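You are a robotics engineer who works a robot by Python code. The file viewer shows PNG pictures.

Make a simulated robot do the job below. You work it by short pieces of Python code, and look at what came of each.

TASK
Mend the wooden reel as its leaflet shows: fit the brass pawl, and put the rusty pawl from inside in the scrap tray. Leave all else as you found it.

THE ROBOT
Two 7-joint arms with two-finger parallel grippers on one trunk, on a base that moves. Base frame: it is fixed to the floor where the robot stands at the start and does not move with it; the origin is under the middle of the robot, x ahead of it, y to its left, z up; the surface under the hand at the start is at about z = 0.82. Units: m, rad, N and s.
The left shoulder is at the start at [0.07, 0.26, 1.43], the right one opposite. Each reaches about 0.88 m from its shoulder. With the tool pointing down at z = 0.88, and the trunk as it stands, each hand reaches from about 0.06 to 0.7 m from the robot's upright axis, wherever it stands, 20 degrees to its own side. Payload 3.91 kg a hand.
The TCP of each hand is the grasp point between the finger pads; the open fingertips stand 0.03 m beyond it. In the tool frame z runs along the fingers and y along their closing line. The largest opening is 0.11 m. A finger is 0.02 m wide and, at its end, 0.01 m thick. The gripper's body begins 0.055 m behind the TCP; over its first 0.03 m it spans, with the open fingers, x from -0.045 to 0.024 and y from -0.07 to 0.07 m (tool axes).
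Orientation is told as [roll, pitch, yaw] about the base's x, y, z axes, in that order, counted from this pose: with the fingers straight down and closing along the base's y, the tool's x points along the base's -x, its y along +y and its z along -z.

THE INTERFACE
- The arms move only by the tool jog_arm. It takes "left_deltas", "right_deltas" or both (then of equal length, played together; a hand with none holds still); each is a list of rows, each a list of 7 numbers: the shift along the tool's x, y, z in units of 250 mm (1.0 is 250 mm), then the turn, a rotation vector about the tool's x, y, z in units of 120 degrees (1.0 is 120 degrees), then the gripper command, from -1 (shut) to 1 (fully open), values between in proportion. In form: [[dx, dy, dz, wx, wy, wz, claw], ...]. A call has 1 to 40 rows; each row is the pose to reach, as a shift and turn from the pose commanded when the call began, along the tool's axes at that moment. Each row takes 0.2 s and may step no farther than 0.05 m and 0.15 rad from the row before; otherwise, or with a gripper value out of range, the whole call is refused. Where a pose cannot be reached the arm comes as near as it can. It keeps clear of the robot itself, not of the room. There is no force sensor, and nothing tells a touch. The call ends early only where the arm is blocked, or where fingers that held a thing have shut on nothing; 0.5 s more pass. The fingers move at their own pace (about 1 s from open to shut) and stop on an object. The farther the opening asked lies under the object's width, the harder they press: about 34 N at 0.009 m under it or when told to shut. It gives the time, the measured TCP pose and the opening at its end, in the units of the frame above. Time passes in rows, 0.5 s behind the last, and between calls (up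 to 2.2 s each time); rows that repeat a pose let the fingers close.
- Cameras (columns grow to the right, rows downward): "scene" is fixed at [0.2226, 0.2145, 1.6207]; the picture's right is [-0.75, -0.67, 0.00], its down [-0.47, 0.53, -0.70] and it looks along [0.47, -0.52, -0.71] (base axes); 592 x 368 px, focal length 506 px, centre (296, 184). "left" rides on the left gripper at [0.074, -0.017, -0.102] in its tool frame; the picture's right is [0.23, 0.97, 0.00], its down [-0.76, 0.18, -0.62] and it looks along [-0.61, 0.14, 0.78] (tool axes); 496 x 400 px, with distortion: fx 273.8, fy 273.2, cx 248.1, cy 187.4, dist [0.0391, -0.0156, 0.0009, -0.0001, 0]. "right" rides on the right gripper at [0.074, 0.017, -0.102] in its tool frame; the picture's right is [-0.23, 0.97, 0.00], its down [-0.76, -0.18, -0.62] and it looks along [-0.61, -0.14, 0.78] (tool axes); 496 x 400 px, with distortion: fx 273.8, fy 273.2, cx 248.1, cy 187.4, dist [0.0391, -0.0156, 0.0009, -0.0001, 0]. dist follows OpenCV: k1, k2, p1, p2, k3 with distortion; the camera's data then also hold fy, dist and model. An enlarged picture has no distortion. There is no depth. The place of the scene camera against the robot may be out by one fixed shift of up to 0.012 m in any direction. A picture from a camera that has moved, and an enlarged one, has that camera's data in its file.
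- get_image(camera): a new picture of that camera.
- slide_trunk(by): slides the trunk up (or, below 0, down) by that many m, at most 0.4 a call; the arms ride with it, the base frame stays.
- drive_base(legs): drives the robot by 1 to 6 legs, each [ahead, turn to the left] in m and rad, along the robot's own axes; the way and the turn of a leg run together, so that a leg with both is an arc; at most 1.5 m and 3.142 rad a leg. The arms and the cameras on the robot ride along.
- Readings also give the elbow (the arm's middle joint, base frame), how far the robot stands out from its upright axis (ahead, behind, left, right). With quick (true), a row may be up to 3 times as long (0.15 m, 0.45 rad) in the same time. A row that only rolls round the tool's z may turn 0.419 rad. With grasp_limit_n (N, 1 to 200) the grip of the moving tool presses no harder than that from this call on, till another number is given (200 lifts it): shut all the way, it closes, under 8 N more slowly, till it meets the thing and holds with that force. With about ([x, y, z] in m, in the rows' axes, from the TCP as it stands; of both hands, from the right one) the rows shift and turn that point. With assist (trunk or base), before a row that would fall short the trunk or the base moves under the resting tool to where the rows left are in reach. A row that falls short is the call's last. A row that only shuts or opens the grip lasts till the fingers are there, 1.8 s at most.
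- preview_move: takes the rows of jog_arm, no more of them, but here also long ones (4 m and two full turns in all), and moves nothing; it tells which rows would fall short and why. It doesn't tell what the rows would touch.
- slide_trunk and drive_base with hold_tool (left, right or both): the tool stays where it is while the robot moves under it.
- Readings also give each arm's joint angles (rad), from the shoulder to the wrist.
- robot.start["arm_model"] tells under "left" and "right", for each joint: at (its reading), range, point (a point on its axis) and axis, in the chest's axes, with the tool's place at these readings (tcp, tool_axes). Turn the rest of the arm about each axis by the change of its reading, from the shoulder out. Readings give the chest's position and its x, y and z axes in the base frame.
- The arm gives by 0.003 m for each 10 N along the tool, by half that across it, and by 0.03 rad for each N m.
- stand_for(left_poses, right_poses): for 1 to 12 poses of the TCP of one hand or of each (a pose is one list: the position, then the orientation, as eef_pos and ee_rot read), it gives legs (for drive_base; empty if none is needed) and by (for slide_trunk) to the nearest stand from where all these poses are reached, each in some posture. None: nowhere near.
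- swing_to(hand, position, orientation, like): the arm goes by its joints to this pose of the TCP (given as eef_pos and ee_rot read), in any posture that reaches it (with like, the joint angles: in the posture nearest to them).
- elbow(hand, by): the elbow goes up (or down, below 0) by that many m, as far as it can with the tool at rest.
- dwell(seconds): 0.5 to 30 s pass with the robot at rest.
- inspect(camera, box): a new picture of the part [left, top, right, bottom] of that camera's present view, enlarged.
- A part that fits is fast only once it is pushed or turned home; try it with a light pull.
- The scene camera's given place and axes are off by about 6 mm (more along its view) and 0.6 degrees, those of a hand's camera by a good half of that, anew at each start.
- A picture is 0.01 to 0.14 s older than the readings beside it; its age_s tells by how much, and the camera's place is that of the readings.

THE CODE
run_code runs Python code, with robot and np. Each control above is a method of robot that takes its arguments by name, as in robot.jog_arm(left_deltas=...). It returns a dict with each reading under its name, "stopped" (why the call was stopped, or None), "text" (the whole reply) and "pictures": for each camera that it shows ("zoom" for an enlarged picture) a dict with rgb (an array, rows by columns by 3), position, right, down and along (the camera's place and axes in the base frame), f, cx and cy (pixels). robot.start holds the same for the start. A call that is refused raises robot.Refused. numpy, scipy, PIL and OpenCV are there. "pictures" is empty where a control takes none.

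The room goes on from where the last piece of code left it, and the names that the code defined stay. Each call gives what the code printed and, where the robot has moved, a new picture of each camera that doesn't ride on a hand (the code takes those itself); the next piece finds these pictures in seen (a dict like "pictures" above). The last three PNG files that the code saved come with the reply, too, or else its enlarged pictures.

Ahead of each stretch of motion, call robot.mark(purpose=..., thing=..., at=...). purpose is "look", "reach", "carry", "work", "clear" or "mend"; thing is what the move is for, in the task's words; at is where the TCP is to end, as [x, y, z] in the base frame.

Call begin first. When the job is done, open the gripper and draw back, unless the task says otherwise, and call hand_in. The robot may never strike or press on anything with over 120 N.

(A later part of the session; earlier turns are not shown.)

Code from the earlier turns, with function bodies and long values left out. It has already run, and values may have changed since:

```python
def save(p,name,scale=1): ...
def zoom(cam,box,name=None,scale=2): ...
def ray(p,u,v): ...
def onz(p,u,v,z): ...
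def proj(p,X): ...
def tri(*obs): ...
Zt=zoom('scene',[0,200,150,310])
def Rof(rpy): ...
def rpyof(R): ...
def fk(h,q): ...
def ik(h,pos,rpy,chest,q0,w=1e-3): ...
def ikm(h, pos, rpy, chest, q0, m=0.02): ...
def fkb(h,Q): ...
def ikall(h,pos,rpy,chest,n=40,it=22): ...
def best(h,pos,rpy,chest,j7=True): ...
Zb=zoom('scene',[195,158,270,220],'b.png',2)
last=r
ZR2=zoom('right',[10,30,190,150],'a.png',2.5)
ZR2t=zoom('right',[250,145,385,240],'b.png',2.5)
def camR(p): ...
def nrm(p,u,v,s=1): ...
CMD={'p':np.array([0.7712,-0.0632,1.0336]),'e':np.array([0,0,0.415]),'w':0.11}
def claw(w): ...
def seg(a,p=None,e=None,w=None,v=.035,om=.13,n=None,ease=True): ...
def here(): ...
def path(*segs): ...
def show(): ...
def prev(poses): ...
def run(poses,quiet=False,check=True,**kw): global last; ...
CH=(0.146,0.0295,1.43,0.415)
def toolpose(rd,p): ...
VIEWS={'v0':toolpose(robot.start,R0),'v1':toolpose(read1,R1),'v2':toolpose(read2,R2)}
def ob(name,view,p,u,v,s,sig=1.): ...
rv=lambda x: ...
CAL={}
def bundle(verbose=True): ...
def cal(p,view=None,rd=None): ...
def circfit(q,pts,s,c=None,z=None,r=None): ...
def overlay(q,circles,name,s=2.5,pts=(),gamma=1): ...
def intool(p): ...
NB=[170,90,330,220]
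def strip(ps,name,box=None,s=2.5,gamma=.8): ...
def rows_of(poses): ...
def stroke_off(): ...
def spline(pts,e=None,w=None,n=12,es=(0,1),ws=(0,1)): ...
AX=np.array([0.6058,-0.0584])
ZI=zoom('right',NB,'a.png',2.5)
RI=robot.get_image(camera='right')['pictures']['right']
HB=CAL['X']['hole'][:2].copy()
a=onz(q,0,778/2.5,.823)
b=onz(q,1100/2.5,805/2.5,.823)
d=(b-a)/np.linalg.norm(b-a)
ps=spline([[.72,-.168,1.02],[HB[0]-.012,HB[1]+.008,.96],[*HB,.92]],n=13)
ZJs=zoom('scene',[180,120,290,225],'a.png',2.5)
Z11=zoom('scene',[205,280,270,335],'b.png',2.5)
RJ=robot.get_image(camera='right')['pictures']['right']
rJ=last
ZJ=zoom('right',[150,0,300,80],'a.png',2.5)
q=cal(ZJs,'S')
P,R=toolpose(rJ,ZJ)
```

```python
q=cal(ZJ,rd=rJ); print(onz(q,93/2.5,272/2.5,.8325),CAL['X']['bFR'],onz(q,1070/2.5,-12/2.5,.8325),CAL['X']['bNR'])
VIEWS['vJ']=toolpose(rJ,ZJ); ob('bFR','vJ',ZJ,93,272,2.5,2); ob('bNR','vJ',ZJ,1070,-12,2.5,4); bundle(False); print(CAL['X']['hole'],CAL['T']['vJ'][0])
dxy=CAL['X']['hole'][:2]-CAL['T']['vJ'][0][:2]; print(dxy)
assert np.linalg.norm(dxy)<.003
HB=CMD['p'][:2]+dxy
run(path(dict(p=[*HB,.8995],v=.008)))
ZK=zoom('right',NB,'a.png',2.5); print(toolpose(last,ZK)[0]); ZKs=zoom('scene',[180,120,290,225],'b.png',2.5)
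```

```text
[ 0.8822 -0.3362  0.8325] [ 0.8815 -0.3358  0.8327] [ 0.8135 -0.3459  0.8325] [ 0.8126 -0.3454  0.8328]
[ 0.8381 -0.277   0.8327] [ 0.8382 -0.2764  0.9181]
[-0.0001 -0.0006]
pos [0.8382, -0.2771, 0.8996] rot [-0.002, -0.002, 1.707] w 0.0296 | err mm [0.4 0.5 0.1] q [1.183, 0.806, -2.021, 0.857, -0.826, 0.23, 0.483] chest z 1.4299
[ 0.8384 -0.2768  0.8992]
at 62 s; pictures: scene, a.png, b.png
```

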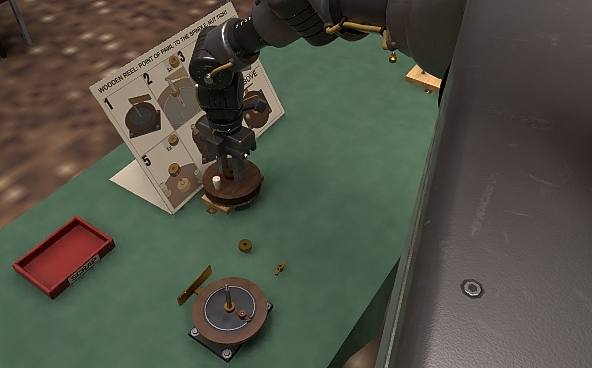

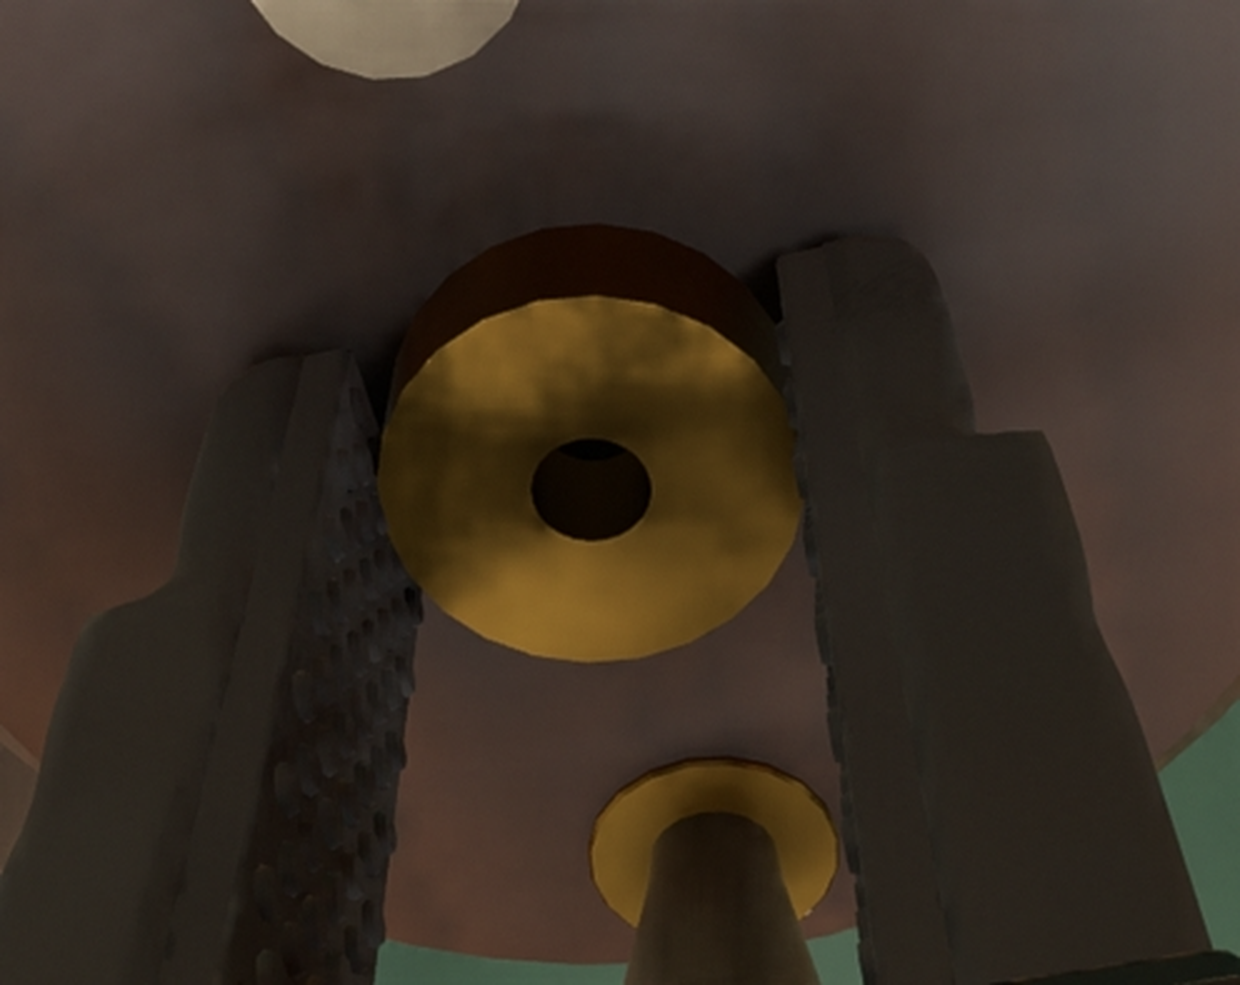

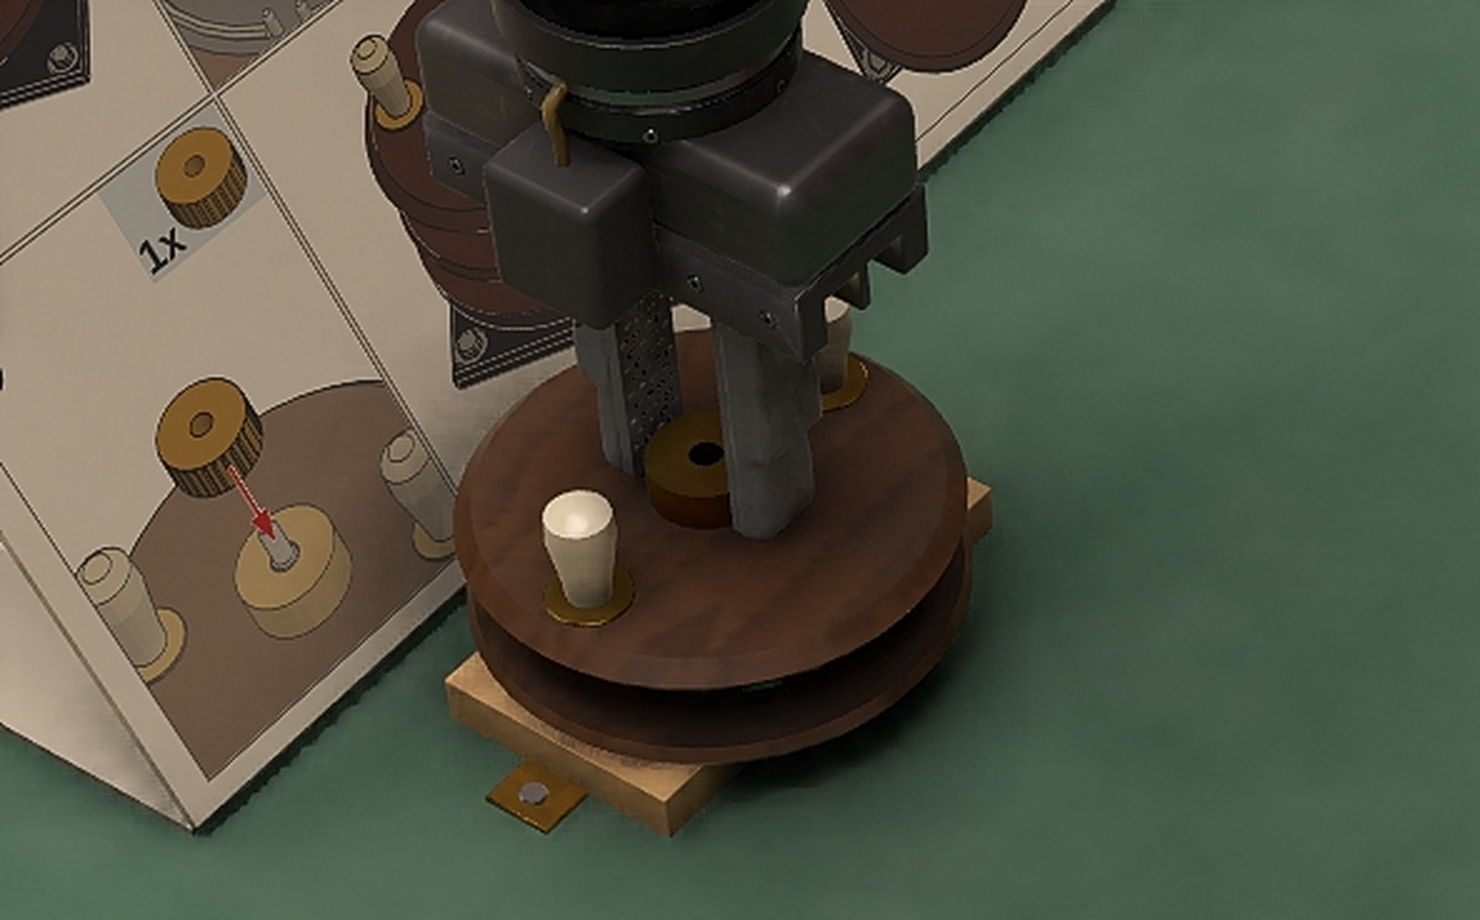

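```python
q=cal(Z11,'S')
for z in (.872,.874): print(z,onz(q,822/2.5,554/2.5,z),circfit(q,[(762,555),(825,501),(883,552),(820,607)],2.5,z=z))
print('bottom',circfit(q,[(825,666),(790,654),(860,657)],2.5,z=.862,r=.006))
print('point',onz(q,699/2.5,509/2.5,.866),'tail',onz(q,953/2.5,672/2.5,.866),'posts',onz(q,950/2.5,616/2.5,.868),onz(q,897/2.5,681/2.5,.868))
PIN=onz(q,822/2.5,554/2.5,.874)[:2]; print(np.linalg.norm(AX-PIN),np.arctan2(*(AX-PIN)[::-1]))
robot.mark(purpose='clear',thing='spool of the wooden reel',at=[*HB,0.95])
run(path(dict(w=.042,n=1)))
ZK2=zoom('right',NB); rK2=last; ZK2w=zoom('right',[130,20,370,240])
robot.mark(purpose='reach',thing='rusty pawl',at=[*PIN,0.896])
run(spline([[*HB,.95],[.72,-.19,.985],[PIN[0]+.004,PIN[1]-.012,.982],[*PIN,.96],[*PIN,.922]],e=[0,0,3.28],w=.022,n=19,es=(.1,.72),ws=(.25,.6)))
ZL=zoom('right',[170,30,330,190],'a.png',2.5); rL=last; print(toolpose(last,ZL)[0])
ZLs=zoom('scene',[205,270,280,335],'b.png',2)
RL=robot.get_image(camera='right')['pictures']['right']; save(RL,'c.png',2)
```

```text
0.872 [ 0.5791 -0.0628  0.872 ] (array([ 0.579 , -0.0628]), 0.872, np.float64(0.00596181611247978), np.float64(4.299015984703981e-05))
0.874 [ 0.5781 -0.0621  0.874 ] (array([ 0.578 , -0.0621]), 0.874, np.float64(0.005945923370929289), np.float64(4.287555861448751e-05))
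bottom (array([ 0.5783, -0.0625]), 0.862, 0.006, np.float64(1.6174993105107574e-05))
point [ 0.5947 -0.0601  0.866 ] tail [ 0.5628 -0.0647  0.866 ] posts [ 0.5665 -0.0681  0.868 ] [ 0.5652 -0.0595  0.868 ]
0.027944757692569218 0.13226360585164826
pos [0.8385, -0.2769, 0.8992] rot [0.0, -0.001, 1.709] w 0.0426 | err mm [ 0.7  0.7 -0.3] q [1.182, 0.808, -2.019, 0.86, -0.822, 0.227, 0.483] chest z 1.4298
pos [0.5778, -0.0621, 0.9206] rot [0.004, -0.005, -3.0] w 0.0238 | err mm [-0.3 -0.  -1.4] q [1.274, 0.614, -2.168, 1.962, -0.92, -0.497, -0.044] chest z 1.4287
[ 0.5771 -0.0619  0.9207]
at 68 s; pictures: scene, a.png, b.png, c.png
```

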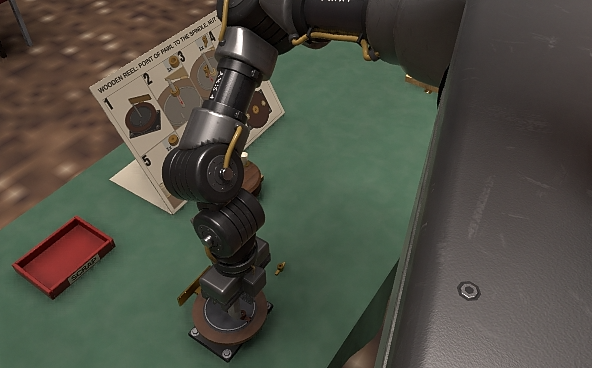

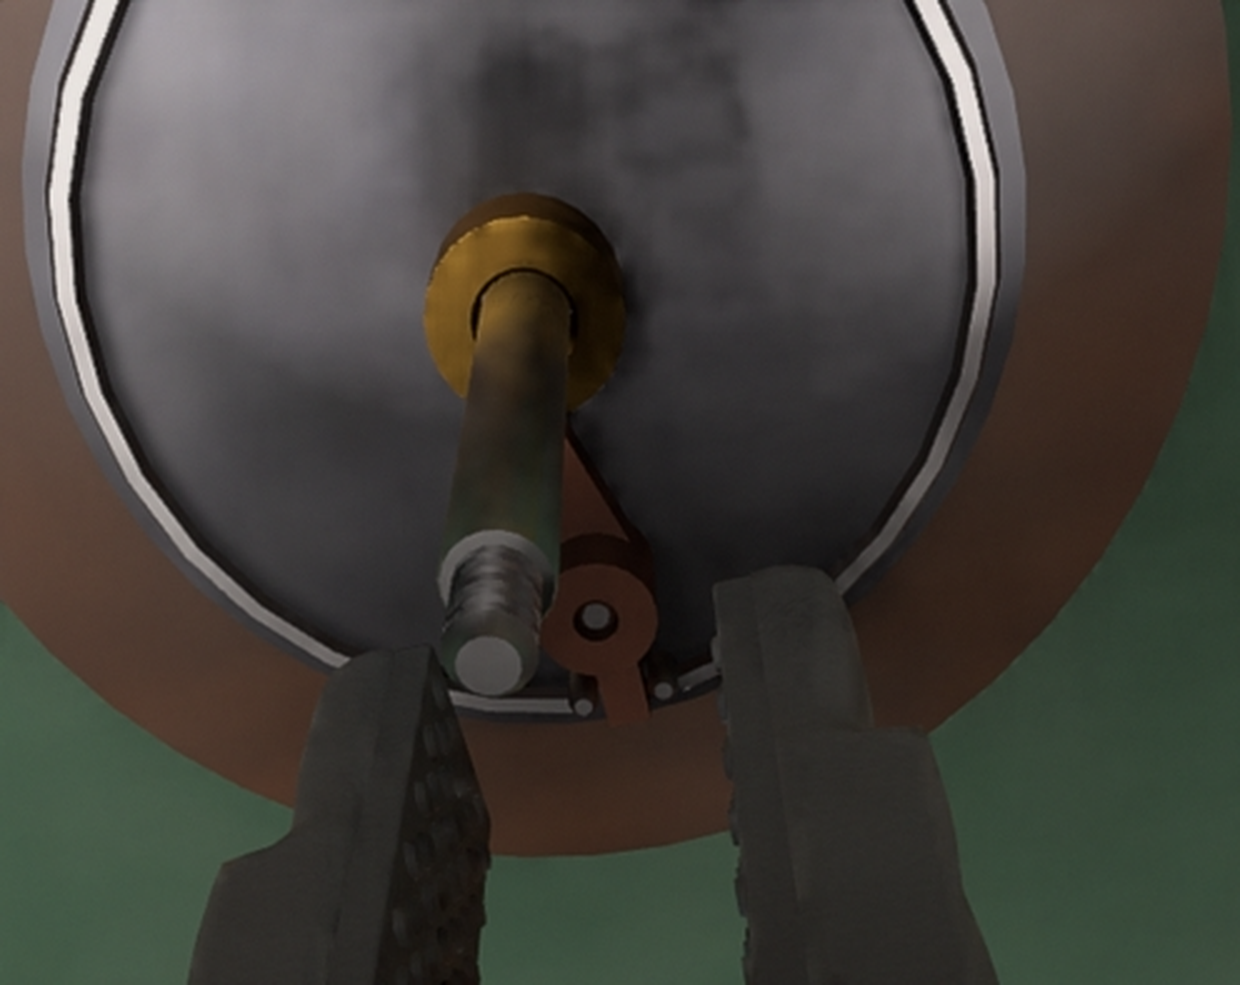

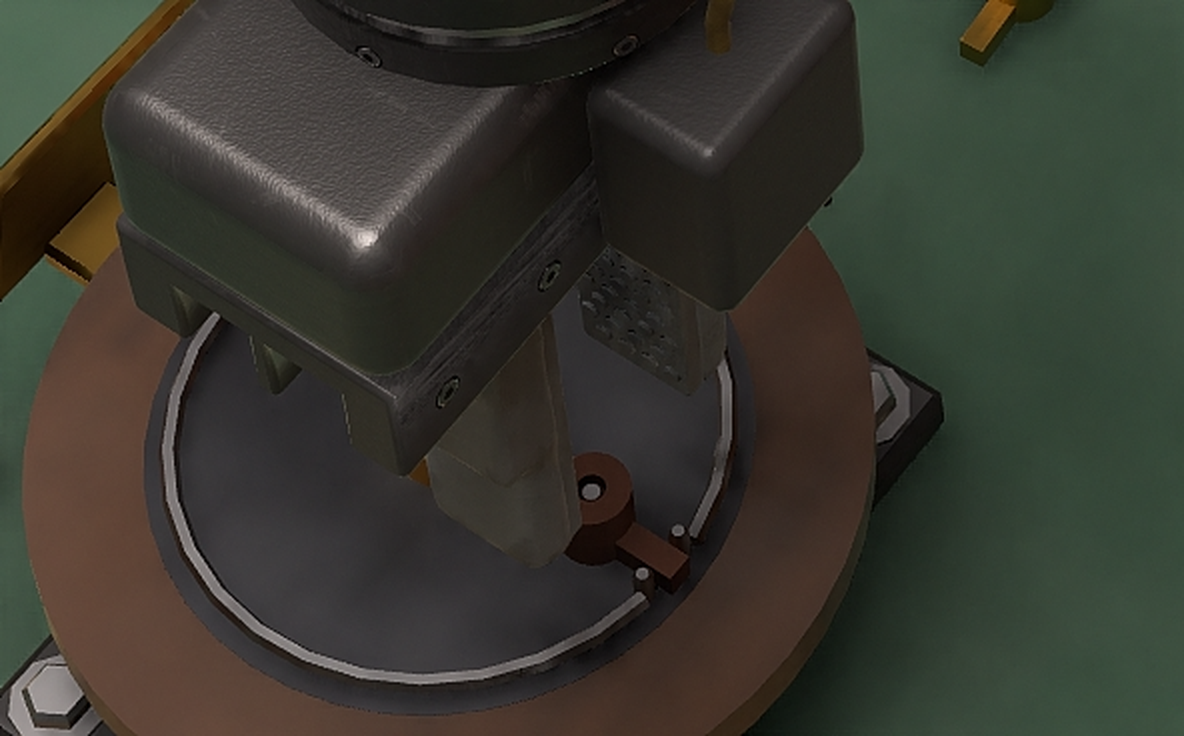

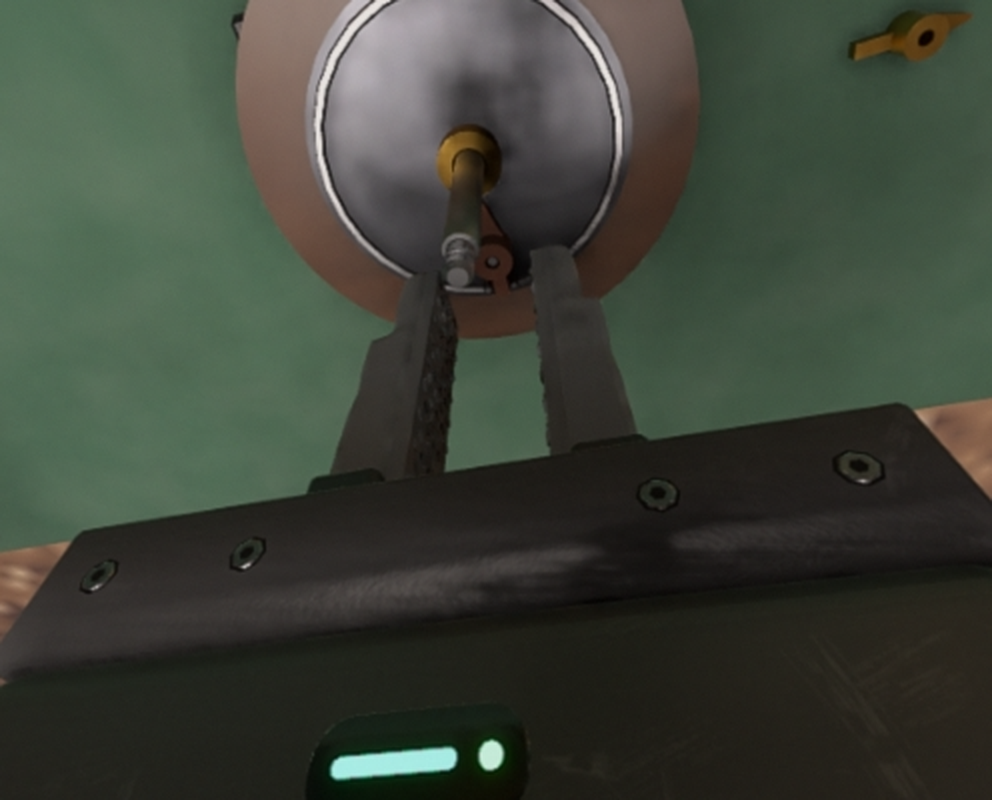

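```python
ZLp=zoom('right',[410,0,496,60],'a.png',2)
VIEWS['vL']=toolpose(rL,ZL)
ob('tip','vL',ZL,488,666,2.5)
ob('pin','vL',ZL,596,616,2.5);ob('pin','S',Z11,821,558,2.5)
ob('rtop','vL',ZL,596,621,2.5);ob('rtop','S',Z11,822,554,2.5)
ob('postL','vL',ZL,584,707,2.5);ob('postL','S',Z11,897,681,2.5)
ob('postR','vL',ZL,663,691,2.5);ob('postR','S',Z11,950,616,2.5)
ob('pawl','vL',RL,926,38,2,1)
bundle(False); X=CAL['X']
for k in ('tip','pin','rtop','postL','postR','pawl'): print(k,X[k])
P,R=CAL['T']['vL']; print(P,rpyof(R),R.T@(X['pin']-P))
m=(X['postL']+X['postR'])/2; print(np.arctan2(*(X['pin']-m)[1::-1]),np.arctan2(*(X['tip']-X['pin'])[1::-1]),np.linalg.norm(X['postL']-X['postR']),np.linalg.norm((X['pin']-m)[:2]))
```

```text
tip [ 0.6056 -0.0583  0.9321]
pin [ 0.5781 -0.0622  0.8729]
rtop [ 0.578  -0.0622  0.8738]
postL [ 0.5651 -0.0597  0.8677]
postR [ 0.5664 -0.0681  0.8679]
pawl [ 0.6181 -0.195   0.8314]
[ 0.5779 -0.0622  0.9207] [ 0.003  -0.0037 -2.9982] [ 0.0004 -0.0001  0.0477]
0.1407309171158677 0.1412633124064444 0.008497803190907123 0.012487592071581365
at 68 s; pictures: a.png
```

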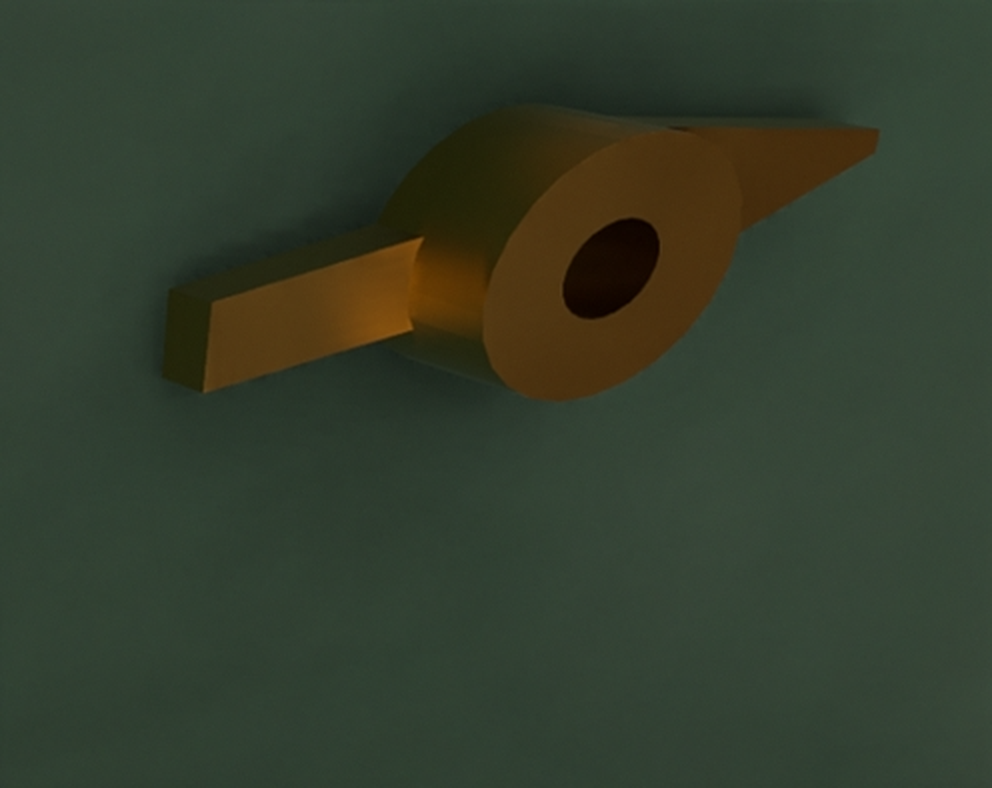

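```python
PIN=CAL['X']['pin'][:2].copy()
CMD['p']=CMD['p']+[0,0,-.0010]
run(path(dict(p=[*PIN,.8965],v=.016)))
run(path(dict(w=0,n=1)))
PB=[195,85,305,195]
ZM=zoom('right',PB,'a.png',2.5); rM=last; print(toolpose(last,ZM)[0])
robot.mark(purpose='carry',thing='rusty pawl',at=[0.925,0.05,0.855])
run(path(dict(p=[*PIN,.925],v=.012)))
ZN=zoom('right',PB,'b.png',2.5); rN=last; print(toolpose(last,ZN)[0])
ZNs=zoom('scene',[205,270,280,335],'c.png',2)
q=cal(Zt,'S')
for uv in [(80,435),(510,103),(757,262),(332,620)]: print('tray',onz(q,uv[0]/2,uv[1]/2,0.843))
print(tri((q,757/2,262/2),(cal(ZR2t,'v1'),148/2.5,300/2.5)),tri((q,523/2,163/2),(cal(ZR2t,'v1'),143/2.5,725/2.5)))
```

```text
pos [0.5784, -0.062, 0.8975] rot [0.004, -0.004, -3.001] w 0.0238 | err mm [0.3 0.2 1. ] q [1.23, 0.593, -2.192, 1.887, -0.853, -0.499, -0.101] chest z 1.4304
pos [0.5782, -0.0619, 0.8975] rot [0.004, -0.004, -3.001] w 0.0107 | err mm [0.1 0.3 1. ] q [1.23, 0.593, -2.19, 1.887, -0.853, -0.499, -0.101] chest z 1.4304
[ 0.5783 -0.0614  0.8968]
pos [0.5789, -0.0622, 0.9258] rot [0.004, -0.004, -3.001] w 0.0107 | err mm [ 0.8 -0.   0.8] q [1.286, 0.611, -2.175, 1.972, -0.92, -0.494, -0.033] chest z 1.4304
[ 0.5791 -0.0614  0.9259]
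tray [0.9814 0.1476 0.843 ]
tray [1.0035 0.0016 0.843 ]
tray [ 0.8959 -0.0143  0.843 ]
tray [0.8749 0.1307 0.843 ]
(array([ 0.8961, -0.0143,  0.8428]), [0.0001, 0.0001]) (array([0.9933, 0.008 , 0.8282]), [0.0003, 0.0003])
at 70 s; pictures: scene, a.png, b.png, c.png
```

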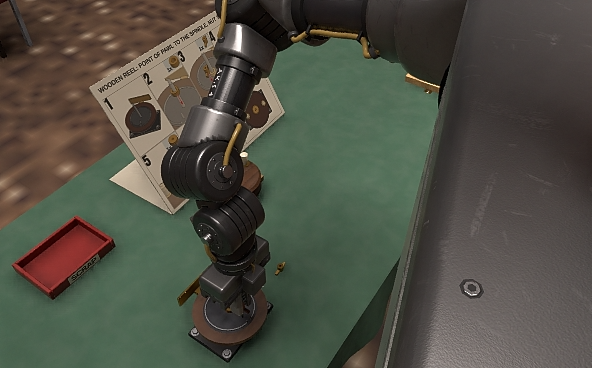

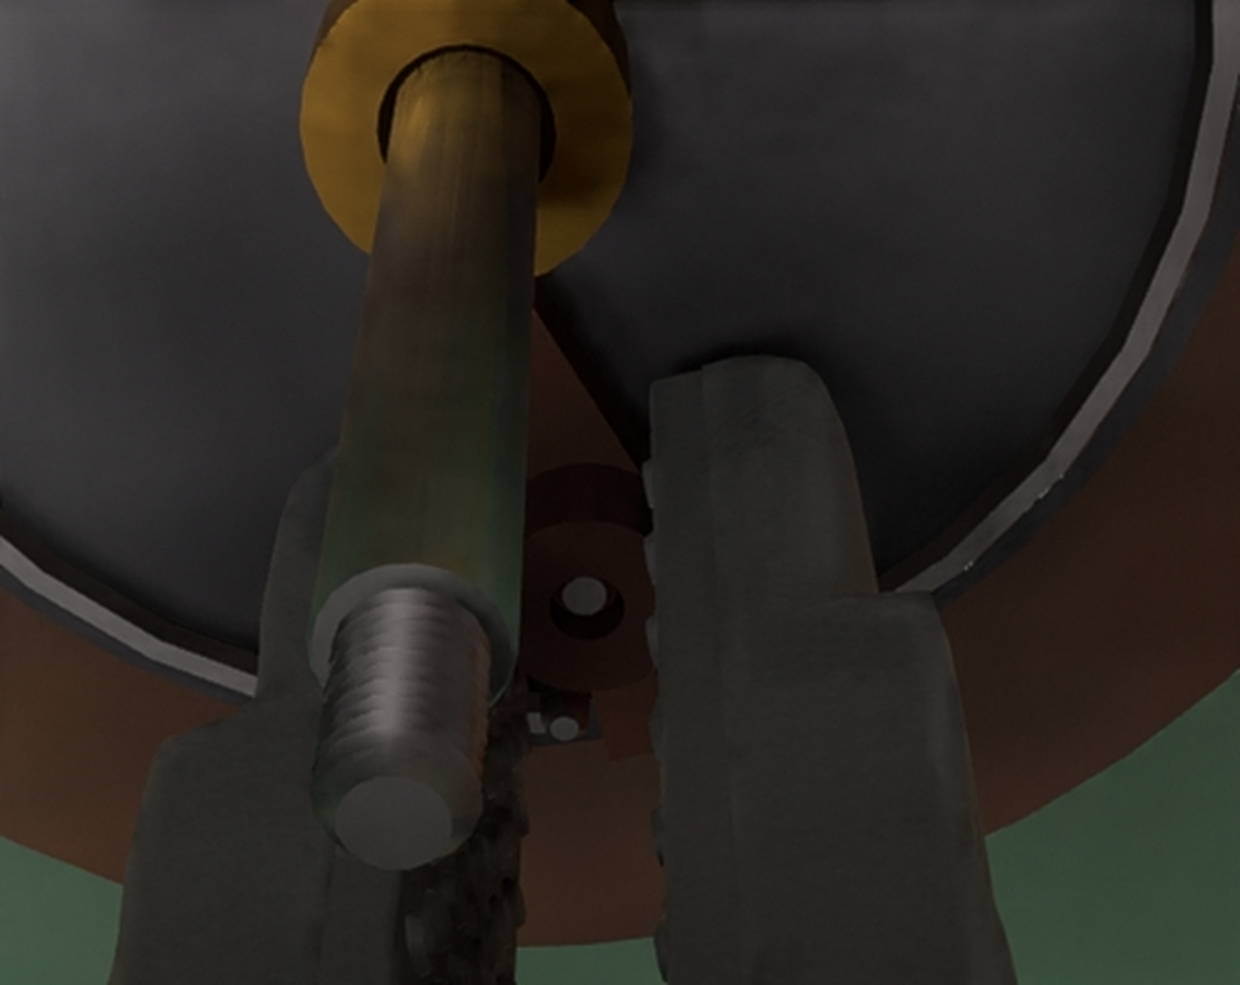

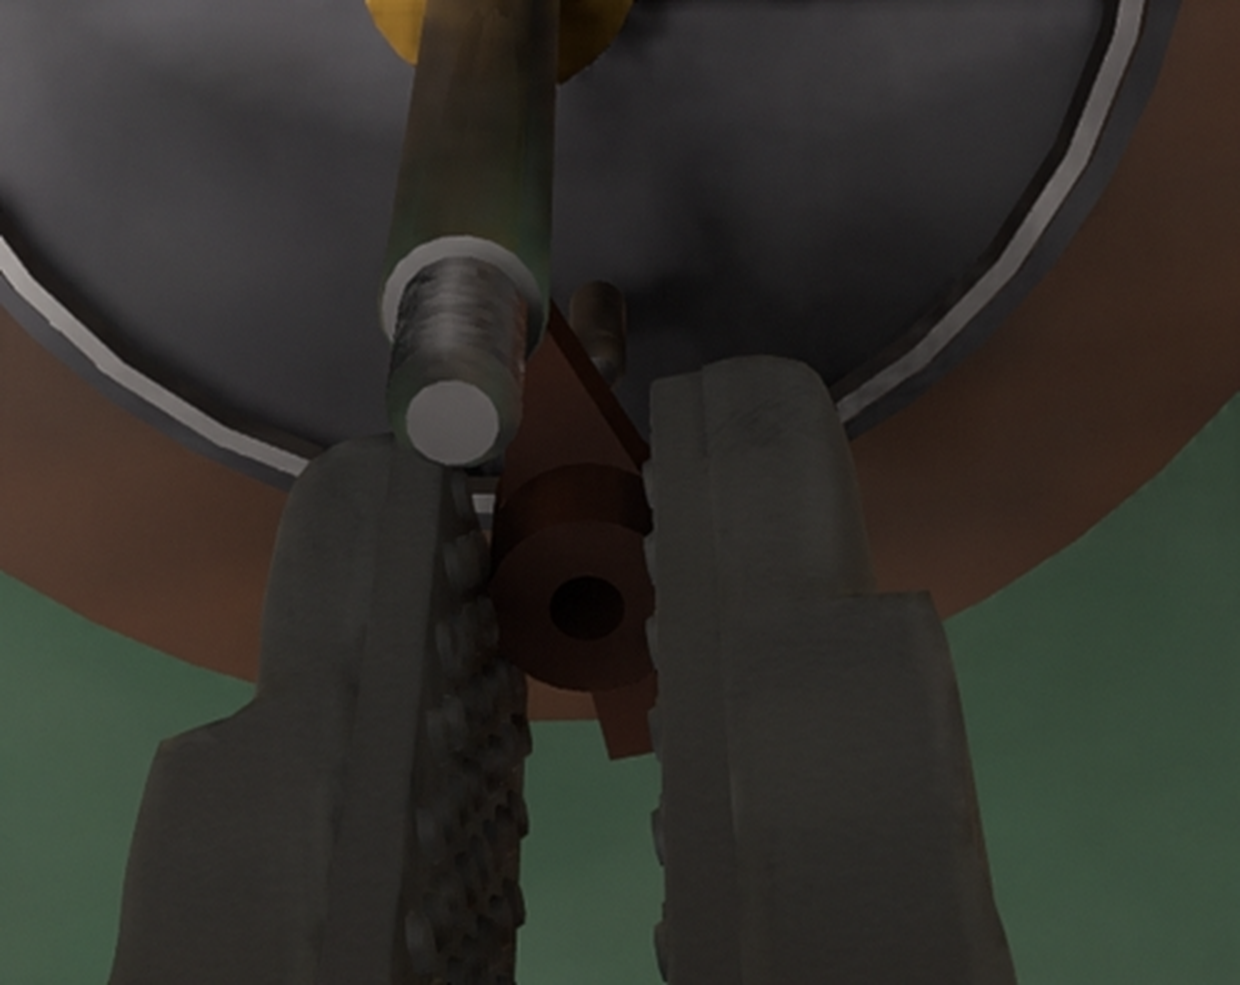

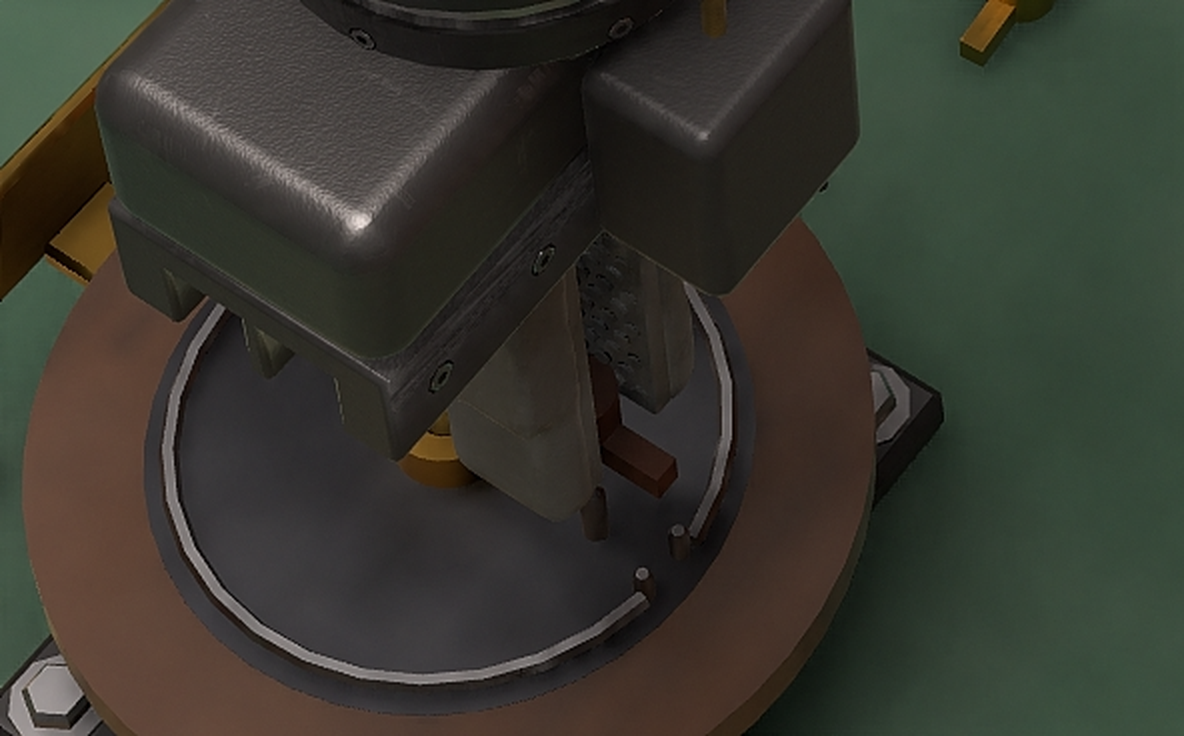

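```python
for pitch in (.5,.6,.7,.8):
    zt=.828+.0355*np.cos(pitch)+.016*np.sin(pitch)+.0015
    T=np.array([.935,.048])-.03*np.sin(pitch)*np.array([np.cos(.35),np.sin(.35)])
    ps=spline([[PIN[0]-.002,PIN[1]+.003,.982],[.72,-.015,.985],[T[0]-.02,T[1]-.006,.915],[*T,zt]],e=[0,pitch,3.49],n=16,es=(.2,.8))
    t=robot.preview_move(right_deltas=rows_of(ps))['text']; Q,mg,el=ikall('right',[*T,zt],[0,pitch,3.49],CH); i=mg.min(1).argmax(); print(pitch,t,Q[i].round(2),mg[i].min())
    if 'every row' in t and mg[i].min()>.35: break
run(ps)
ZO=zoom('right',[130,30,370,230],'a.png',2); zoom('scene',[0,190,150,310],'b.png',2);
```

```text
0.5 every row is in reach [ 0.77  0.16 -0.38  0.46 -0.27 -0.65 -2.58] 0.4206200290869466
pos [0.922, 0.0441, 0.8689] rot [0.005, 0.499, -2.791] w 0.0107 | err mm [0.5 1.  0.6] q [1.1, 0.176, -2.189, 0.419, -0.407, 0.049, -0.883] chest z 1.429
at 74 s; pictures: scene, a.png, b.png
```

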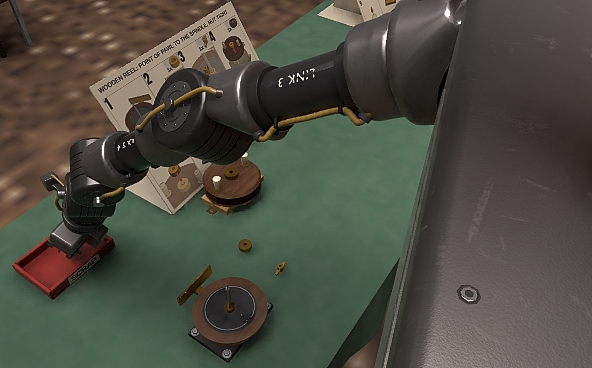

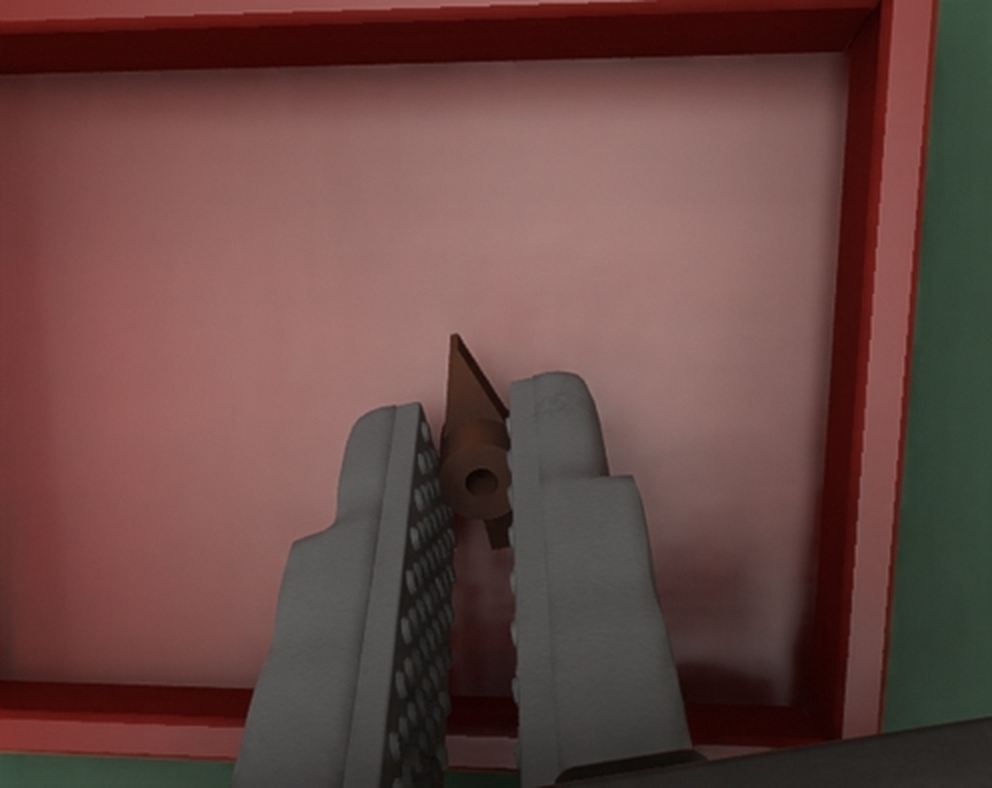

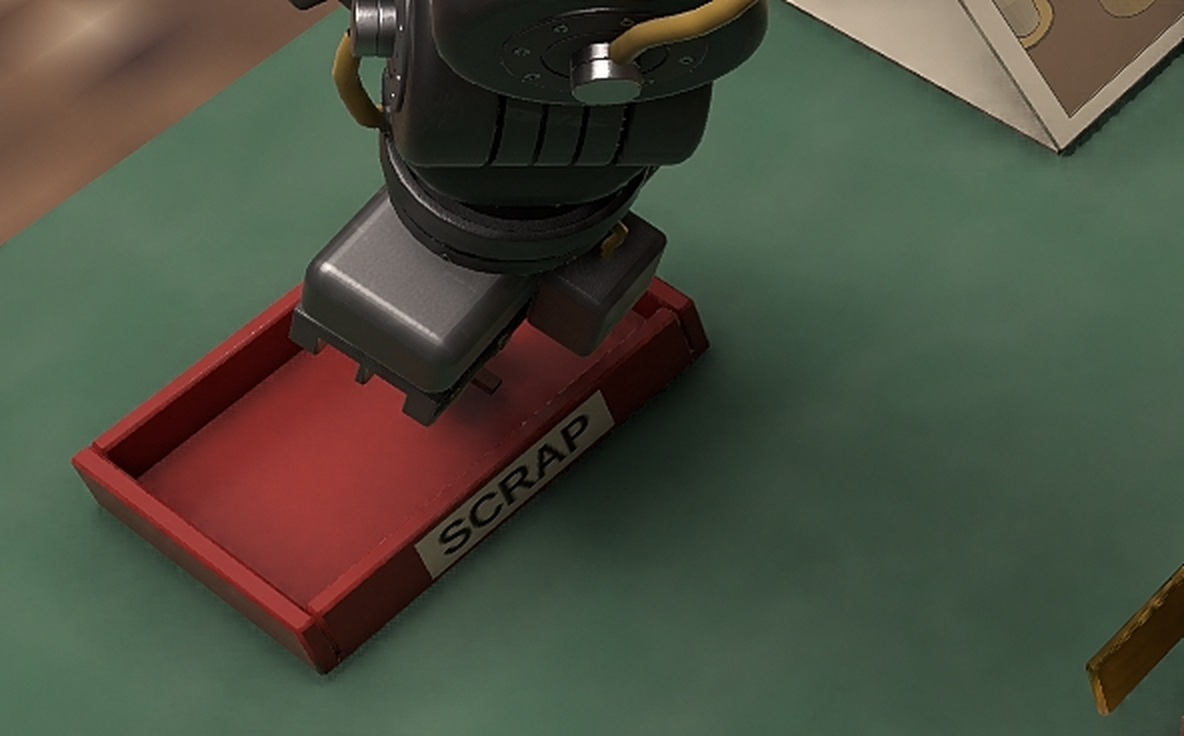

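```python
robot.mark(purpose='clear',thing='rusty pawl',at=[0.90,0.035,0.92])
run(path(dict(w=.024,n=1)))
zoom('right',[130,30,370,230],'c.png',1.5)
X=CAL['X']; BP=X['pawl'][:2].copy(); d=X['point']-X['tail']; yawB=np.arctan2(d[1],d[0])+np.pi; print(BP,yawB)
robot.mark(purpose='reach',thing='brass pawl',at=[*BP,0.8545])
run(spline([[.897,.033,.92],[.74,-.10,.955],[BP[0]+.008,BP[1]+.006,.92],[*BP,.876]],e=[0,0,yawB],n=18,es=(.1,.9)))
ZP=zoom('right',[195,70,305,180],'a.png',2.5); rP=last; print(toolpose(last,ZP)[0])
ZPs=zoom('scene',[245,235,315,295],'b.png',2)
```

```text
pos [0.9223, 0.0438, 0.8685] rot [0.001, 0.499, -2.794] w 0.0241 | err mm [0.8 0.7 0.2] q [1.098, 0.175, -2.189, 0.412, -0.407, 0.056, -0.883] chest z 1.4297
[ 0.6181 -0.195 ] 1.7808031767502621
pos [0.6177, -0.1948, 0.8753] rot [0.002, 0.0, 1.777] w 0.0241 | err mm [-0.4  0.2 -0.7] q [0.895, 1.007, -1.751, 1.782, -0.867, -0.482, 0.838] chest z 1.4297
[ 0.6172 -0.1945  0.8753]
at 79 s; pictures: scene, c.png, a.png, b.png
```

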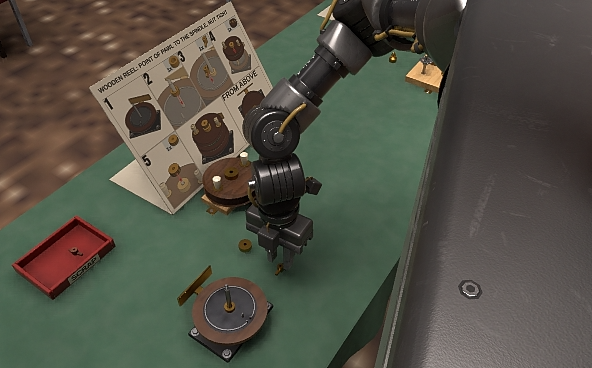

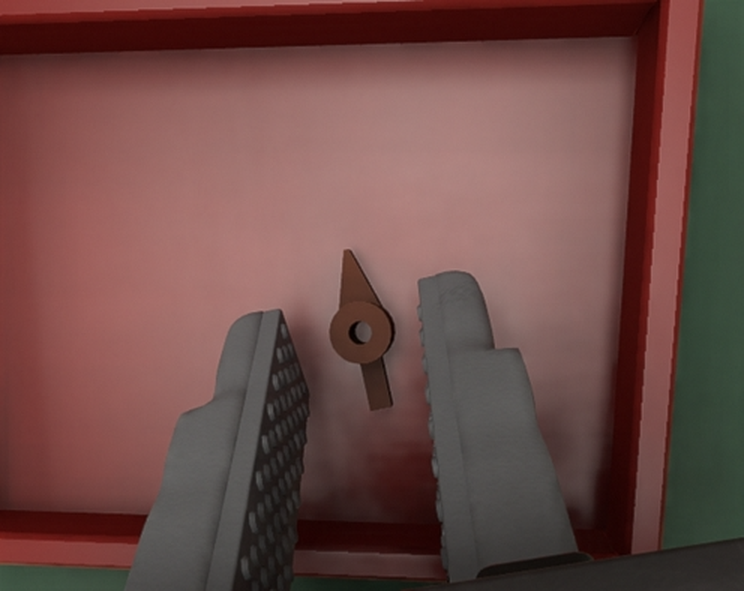

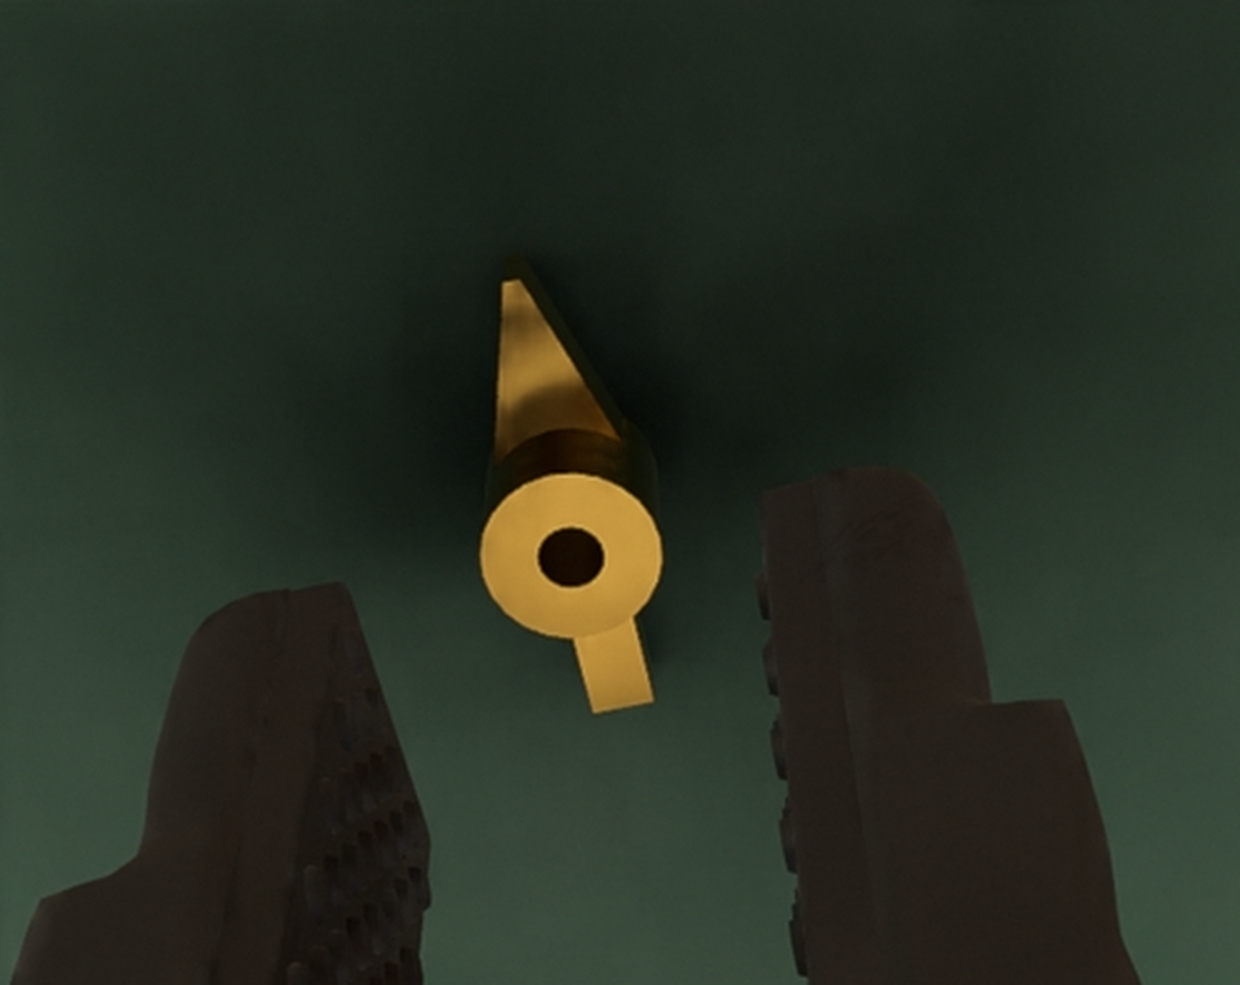

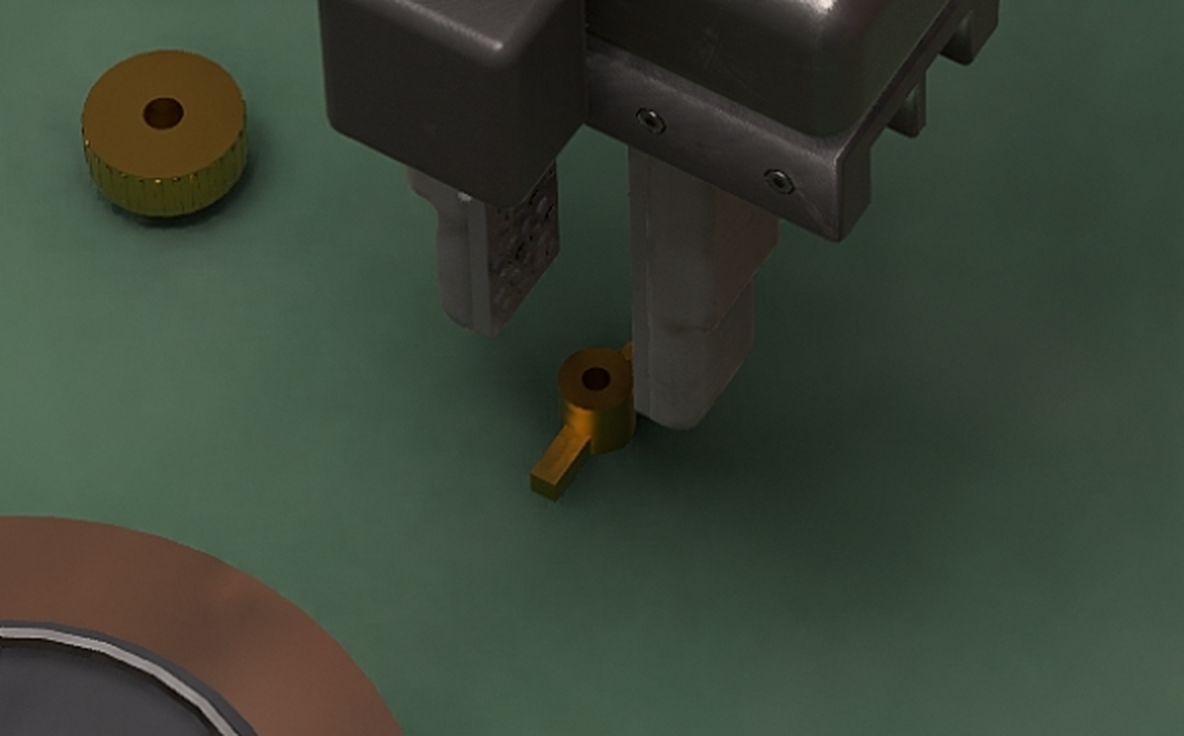

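```python
q=intool(ZP); P,R=toolpose(rP,ZP); zt=P[2]-CAL['X']['pawl'][2]
c=onz(q,571.5/2.5,557.5/2.5,zt); pt=onz(q,511/2.5,281/2.5,zt+.008); tl=onz(q,624/2.5,708/2.5,zt+.008)
print(c,np.arctan2(*(pt-tl)[1::-1]),circfit(q,[(481,555),(571,473),(662,555),(571,638)],2.5,z=zt))
cr=onz(intool(ZM),587.5/2.5,607.5/2.5,.897-.8738); print('rusty in tool',cr)
dw=R@c; tgt=CMD['p']+[dw[0],dw[1],-(zt-.0228)]; print(tgt)
run(path(dict(p=tgt,v=.014)))
run(path(dict(w=0,n=1)))
ZQ=zoom('right',PB,'a.png',2.5); rQ=last; print(toolpose(last,ZQ)[0])
```

```text
[ 0.0013 -0.0008  0.0439] -0.002066818401810278 (array([ 0.0013, -0.0008]), np.float64(0.04389419916209414), np.float64(0.005970934573020107), np.float64(1.846517017471943e-05))
rusty in tool [-0.0003 -0.      0.0232]
[ 0.6191 -0.1962  0.8549]
pos [0.6187, -0.1974, 0.8554] rot [0.002, 0.0, 1.777] w 0.0241 | err mm [-0.4 -1.2  0.5] q [0.859, 0.979, -1.752, 1.71, -0.815, -0.469, 0.789] chest z 1.4297
pos [0.619, -0.1975, 0.8556] rot [0.002, 0.0, 1.777] w 0.0111 | err mm [-0.1 -1.3  0.7] q [0.859, 0.979, -1.752, 1.71, -0.815, -0.469, 0.787] chest z 1.4297
[ 0.6195 -0.1965  0.8555]
at 80 s; pictures: scene, a.png
```

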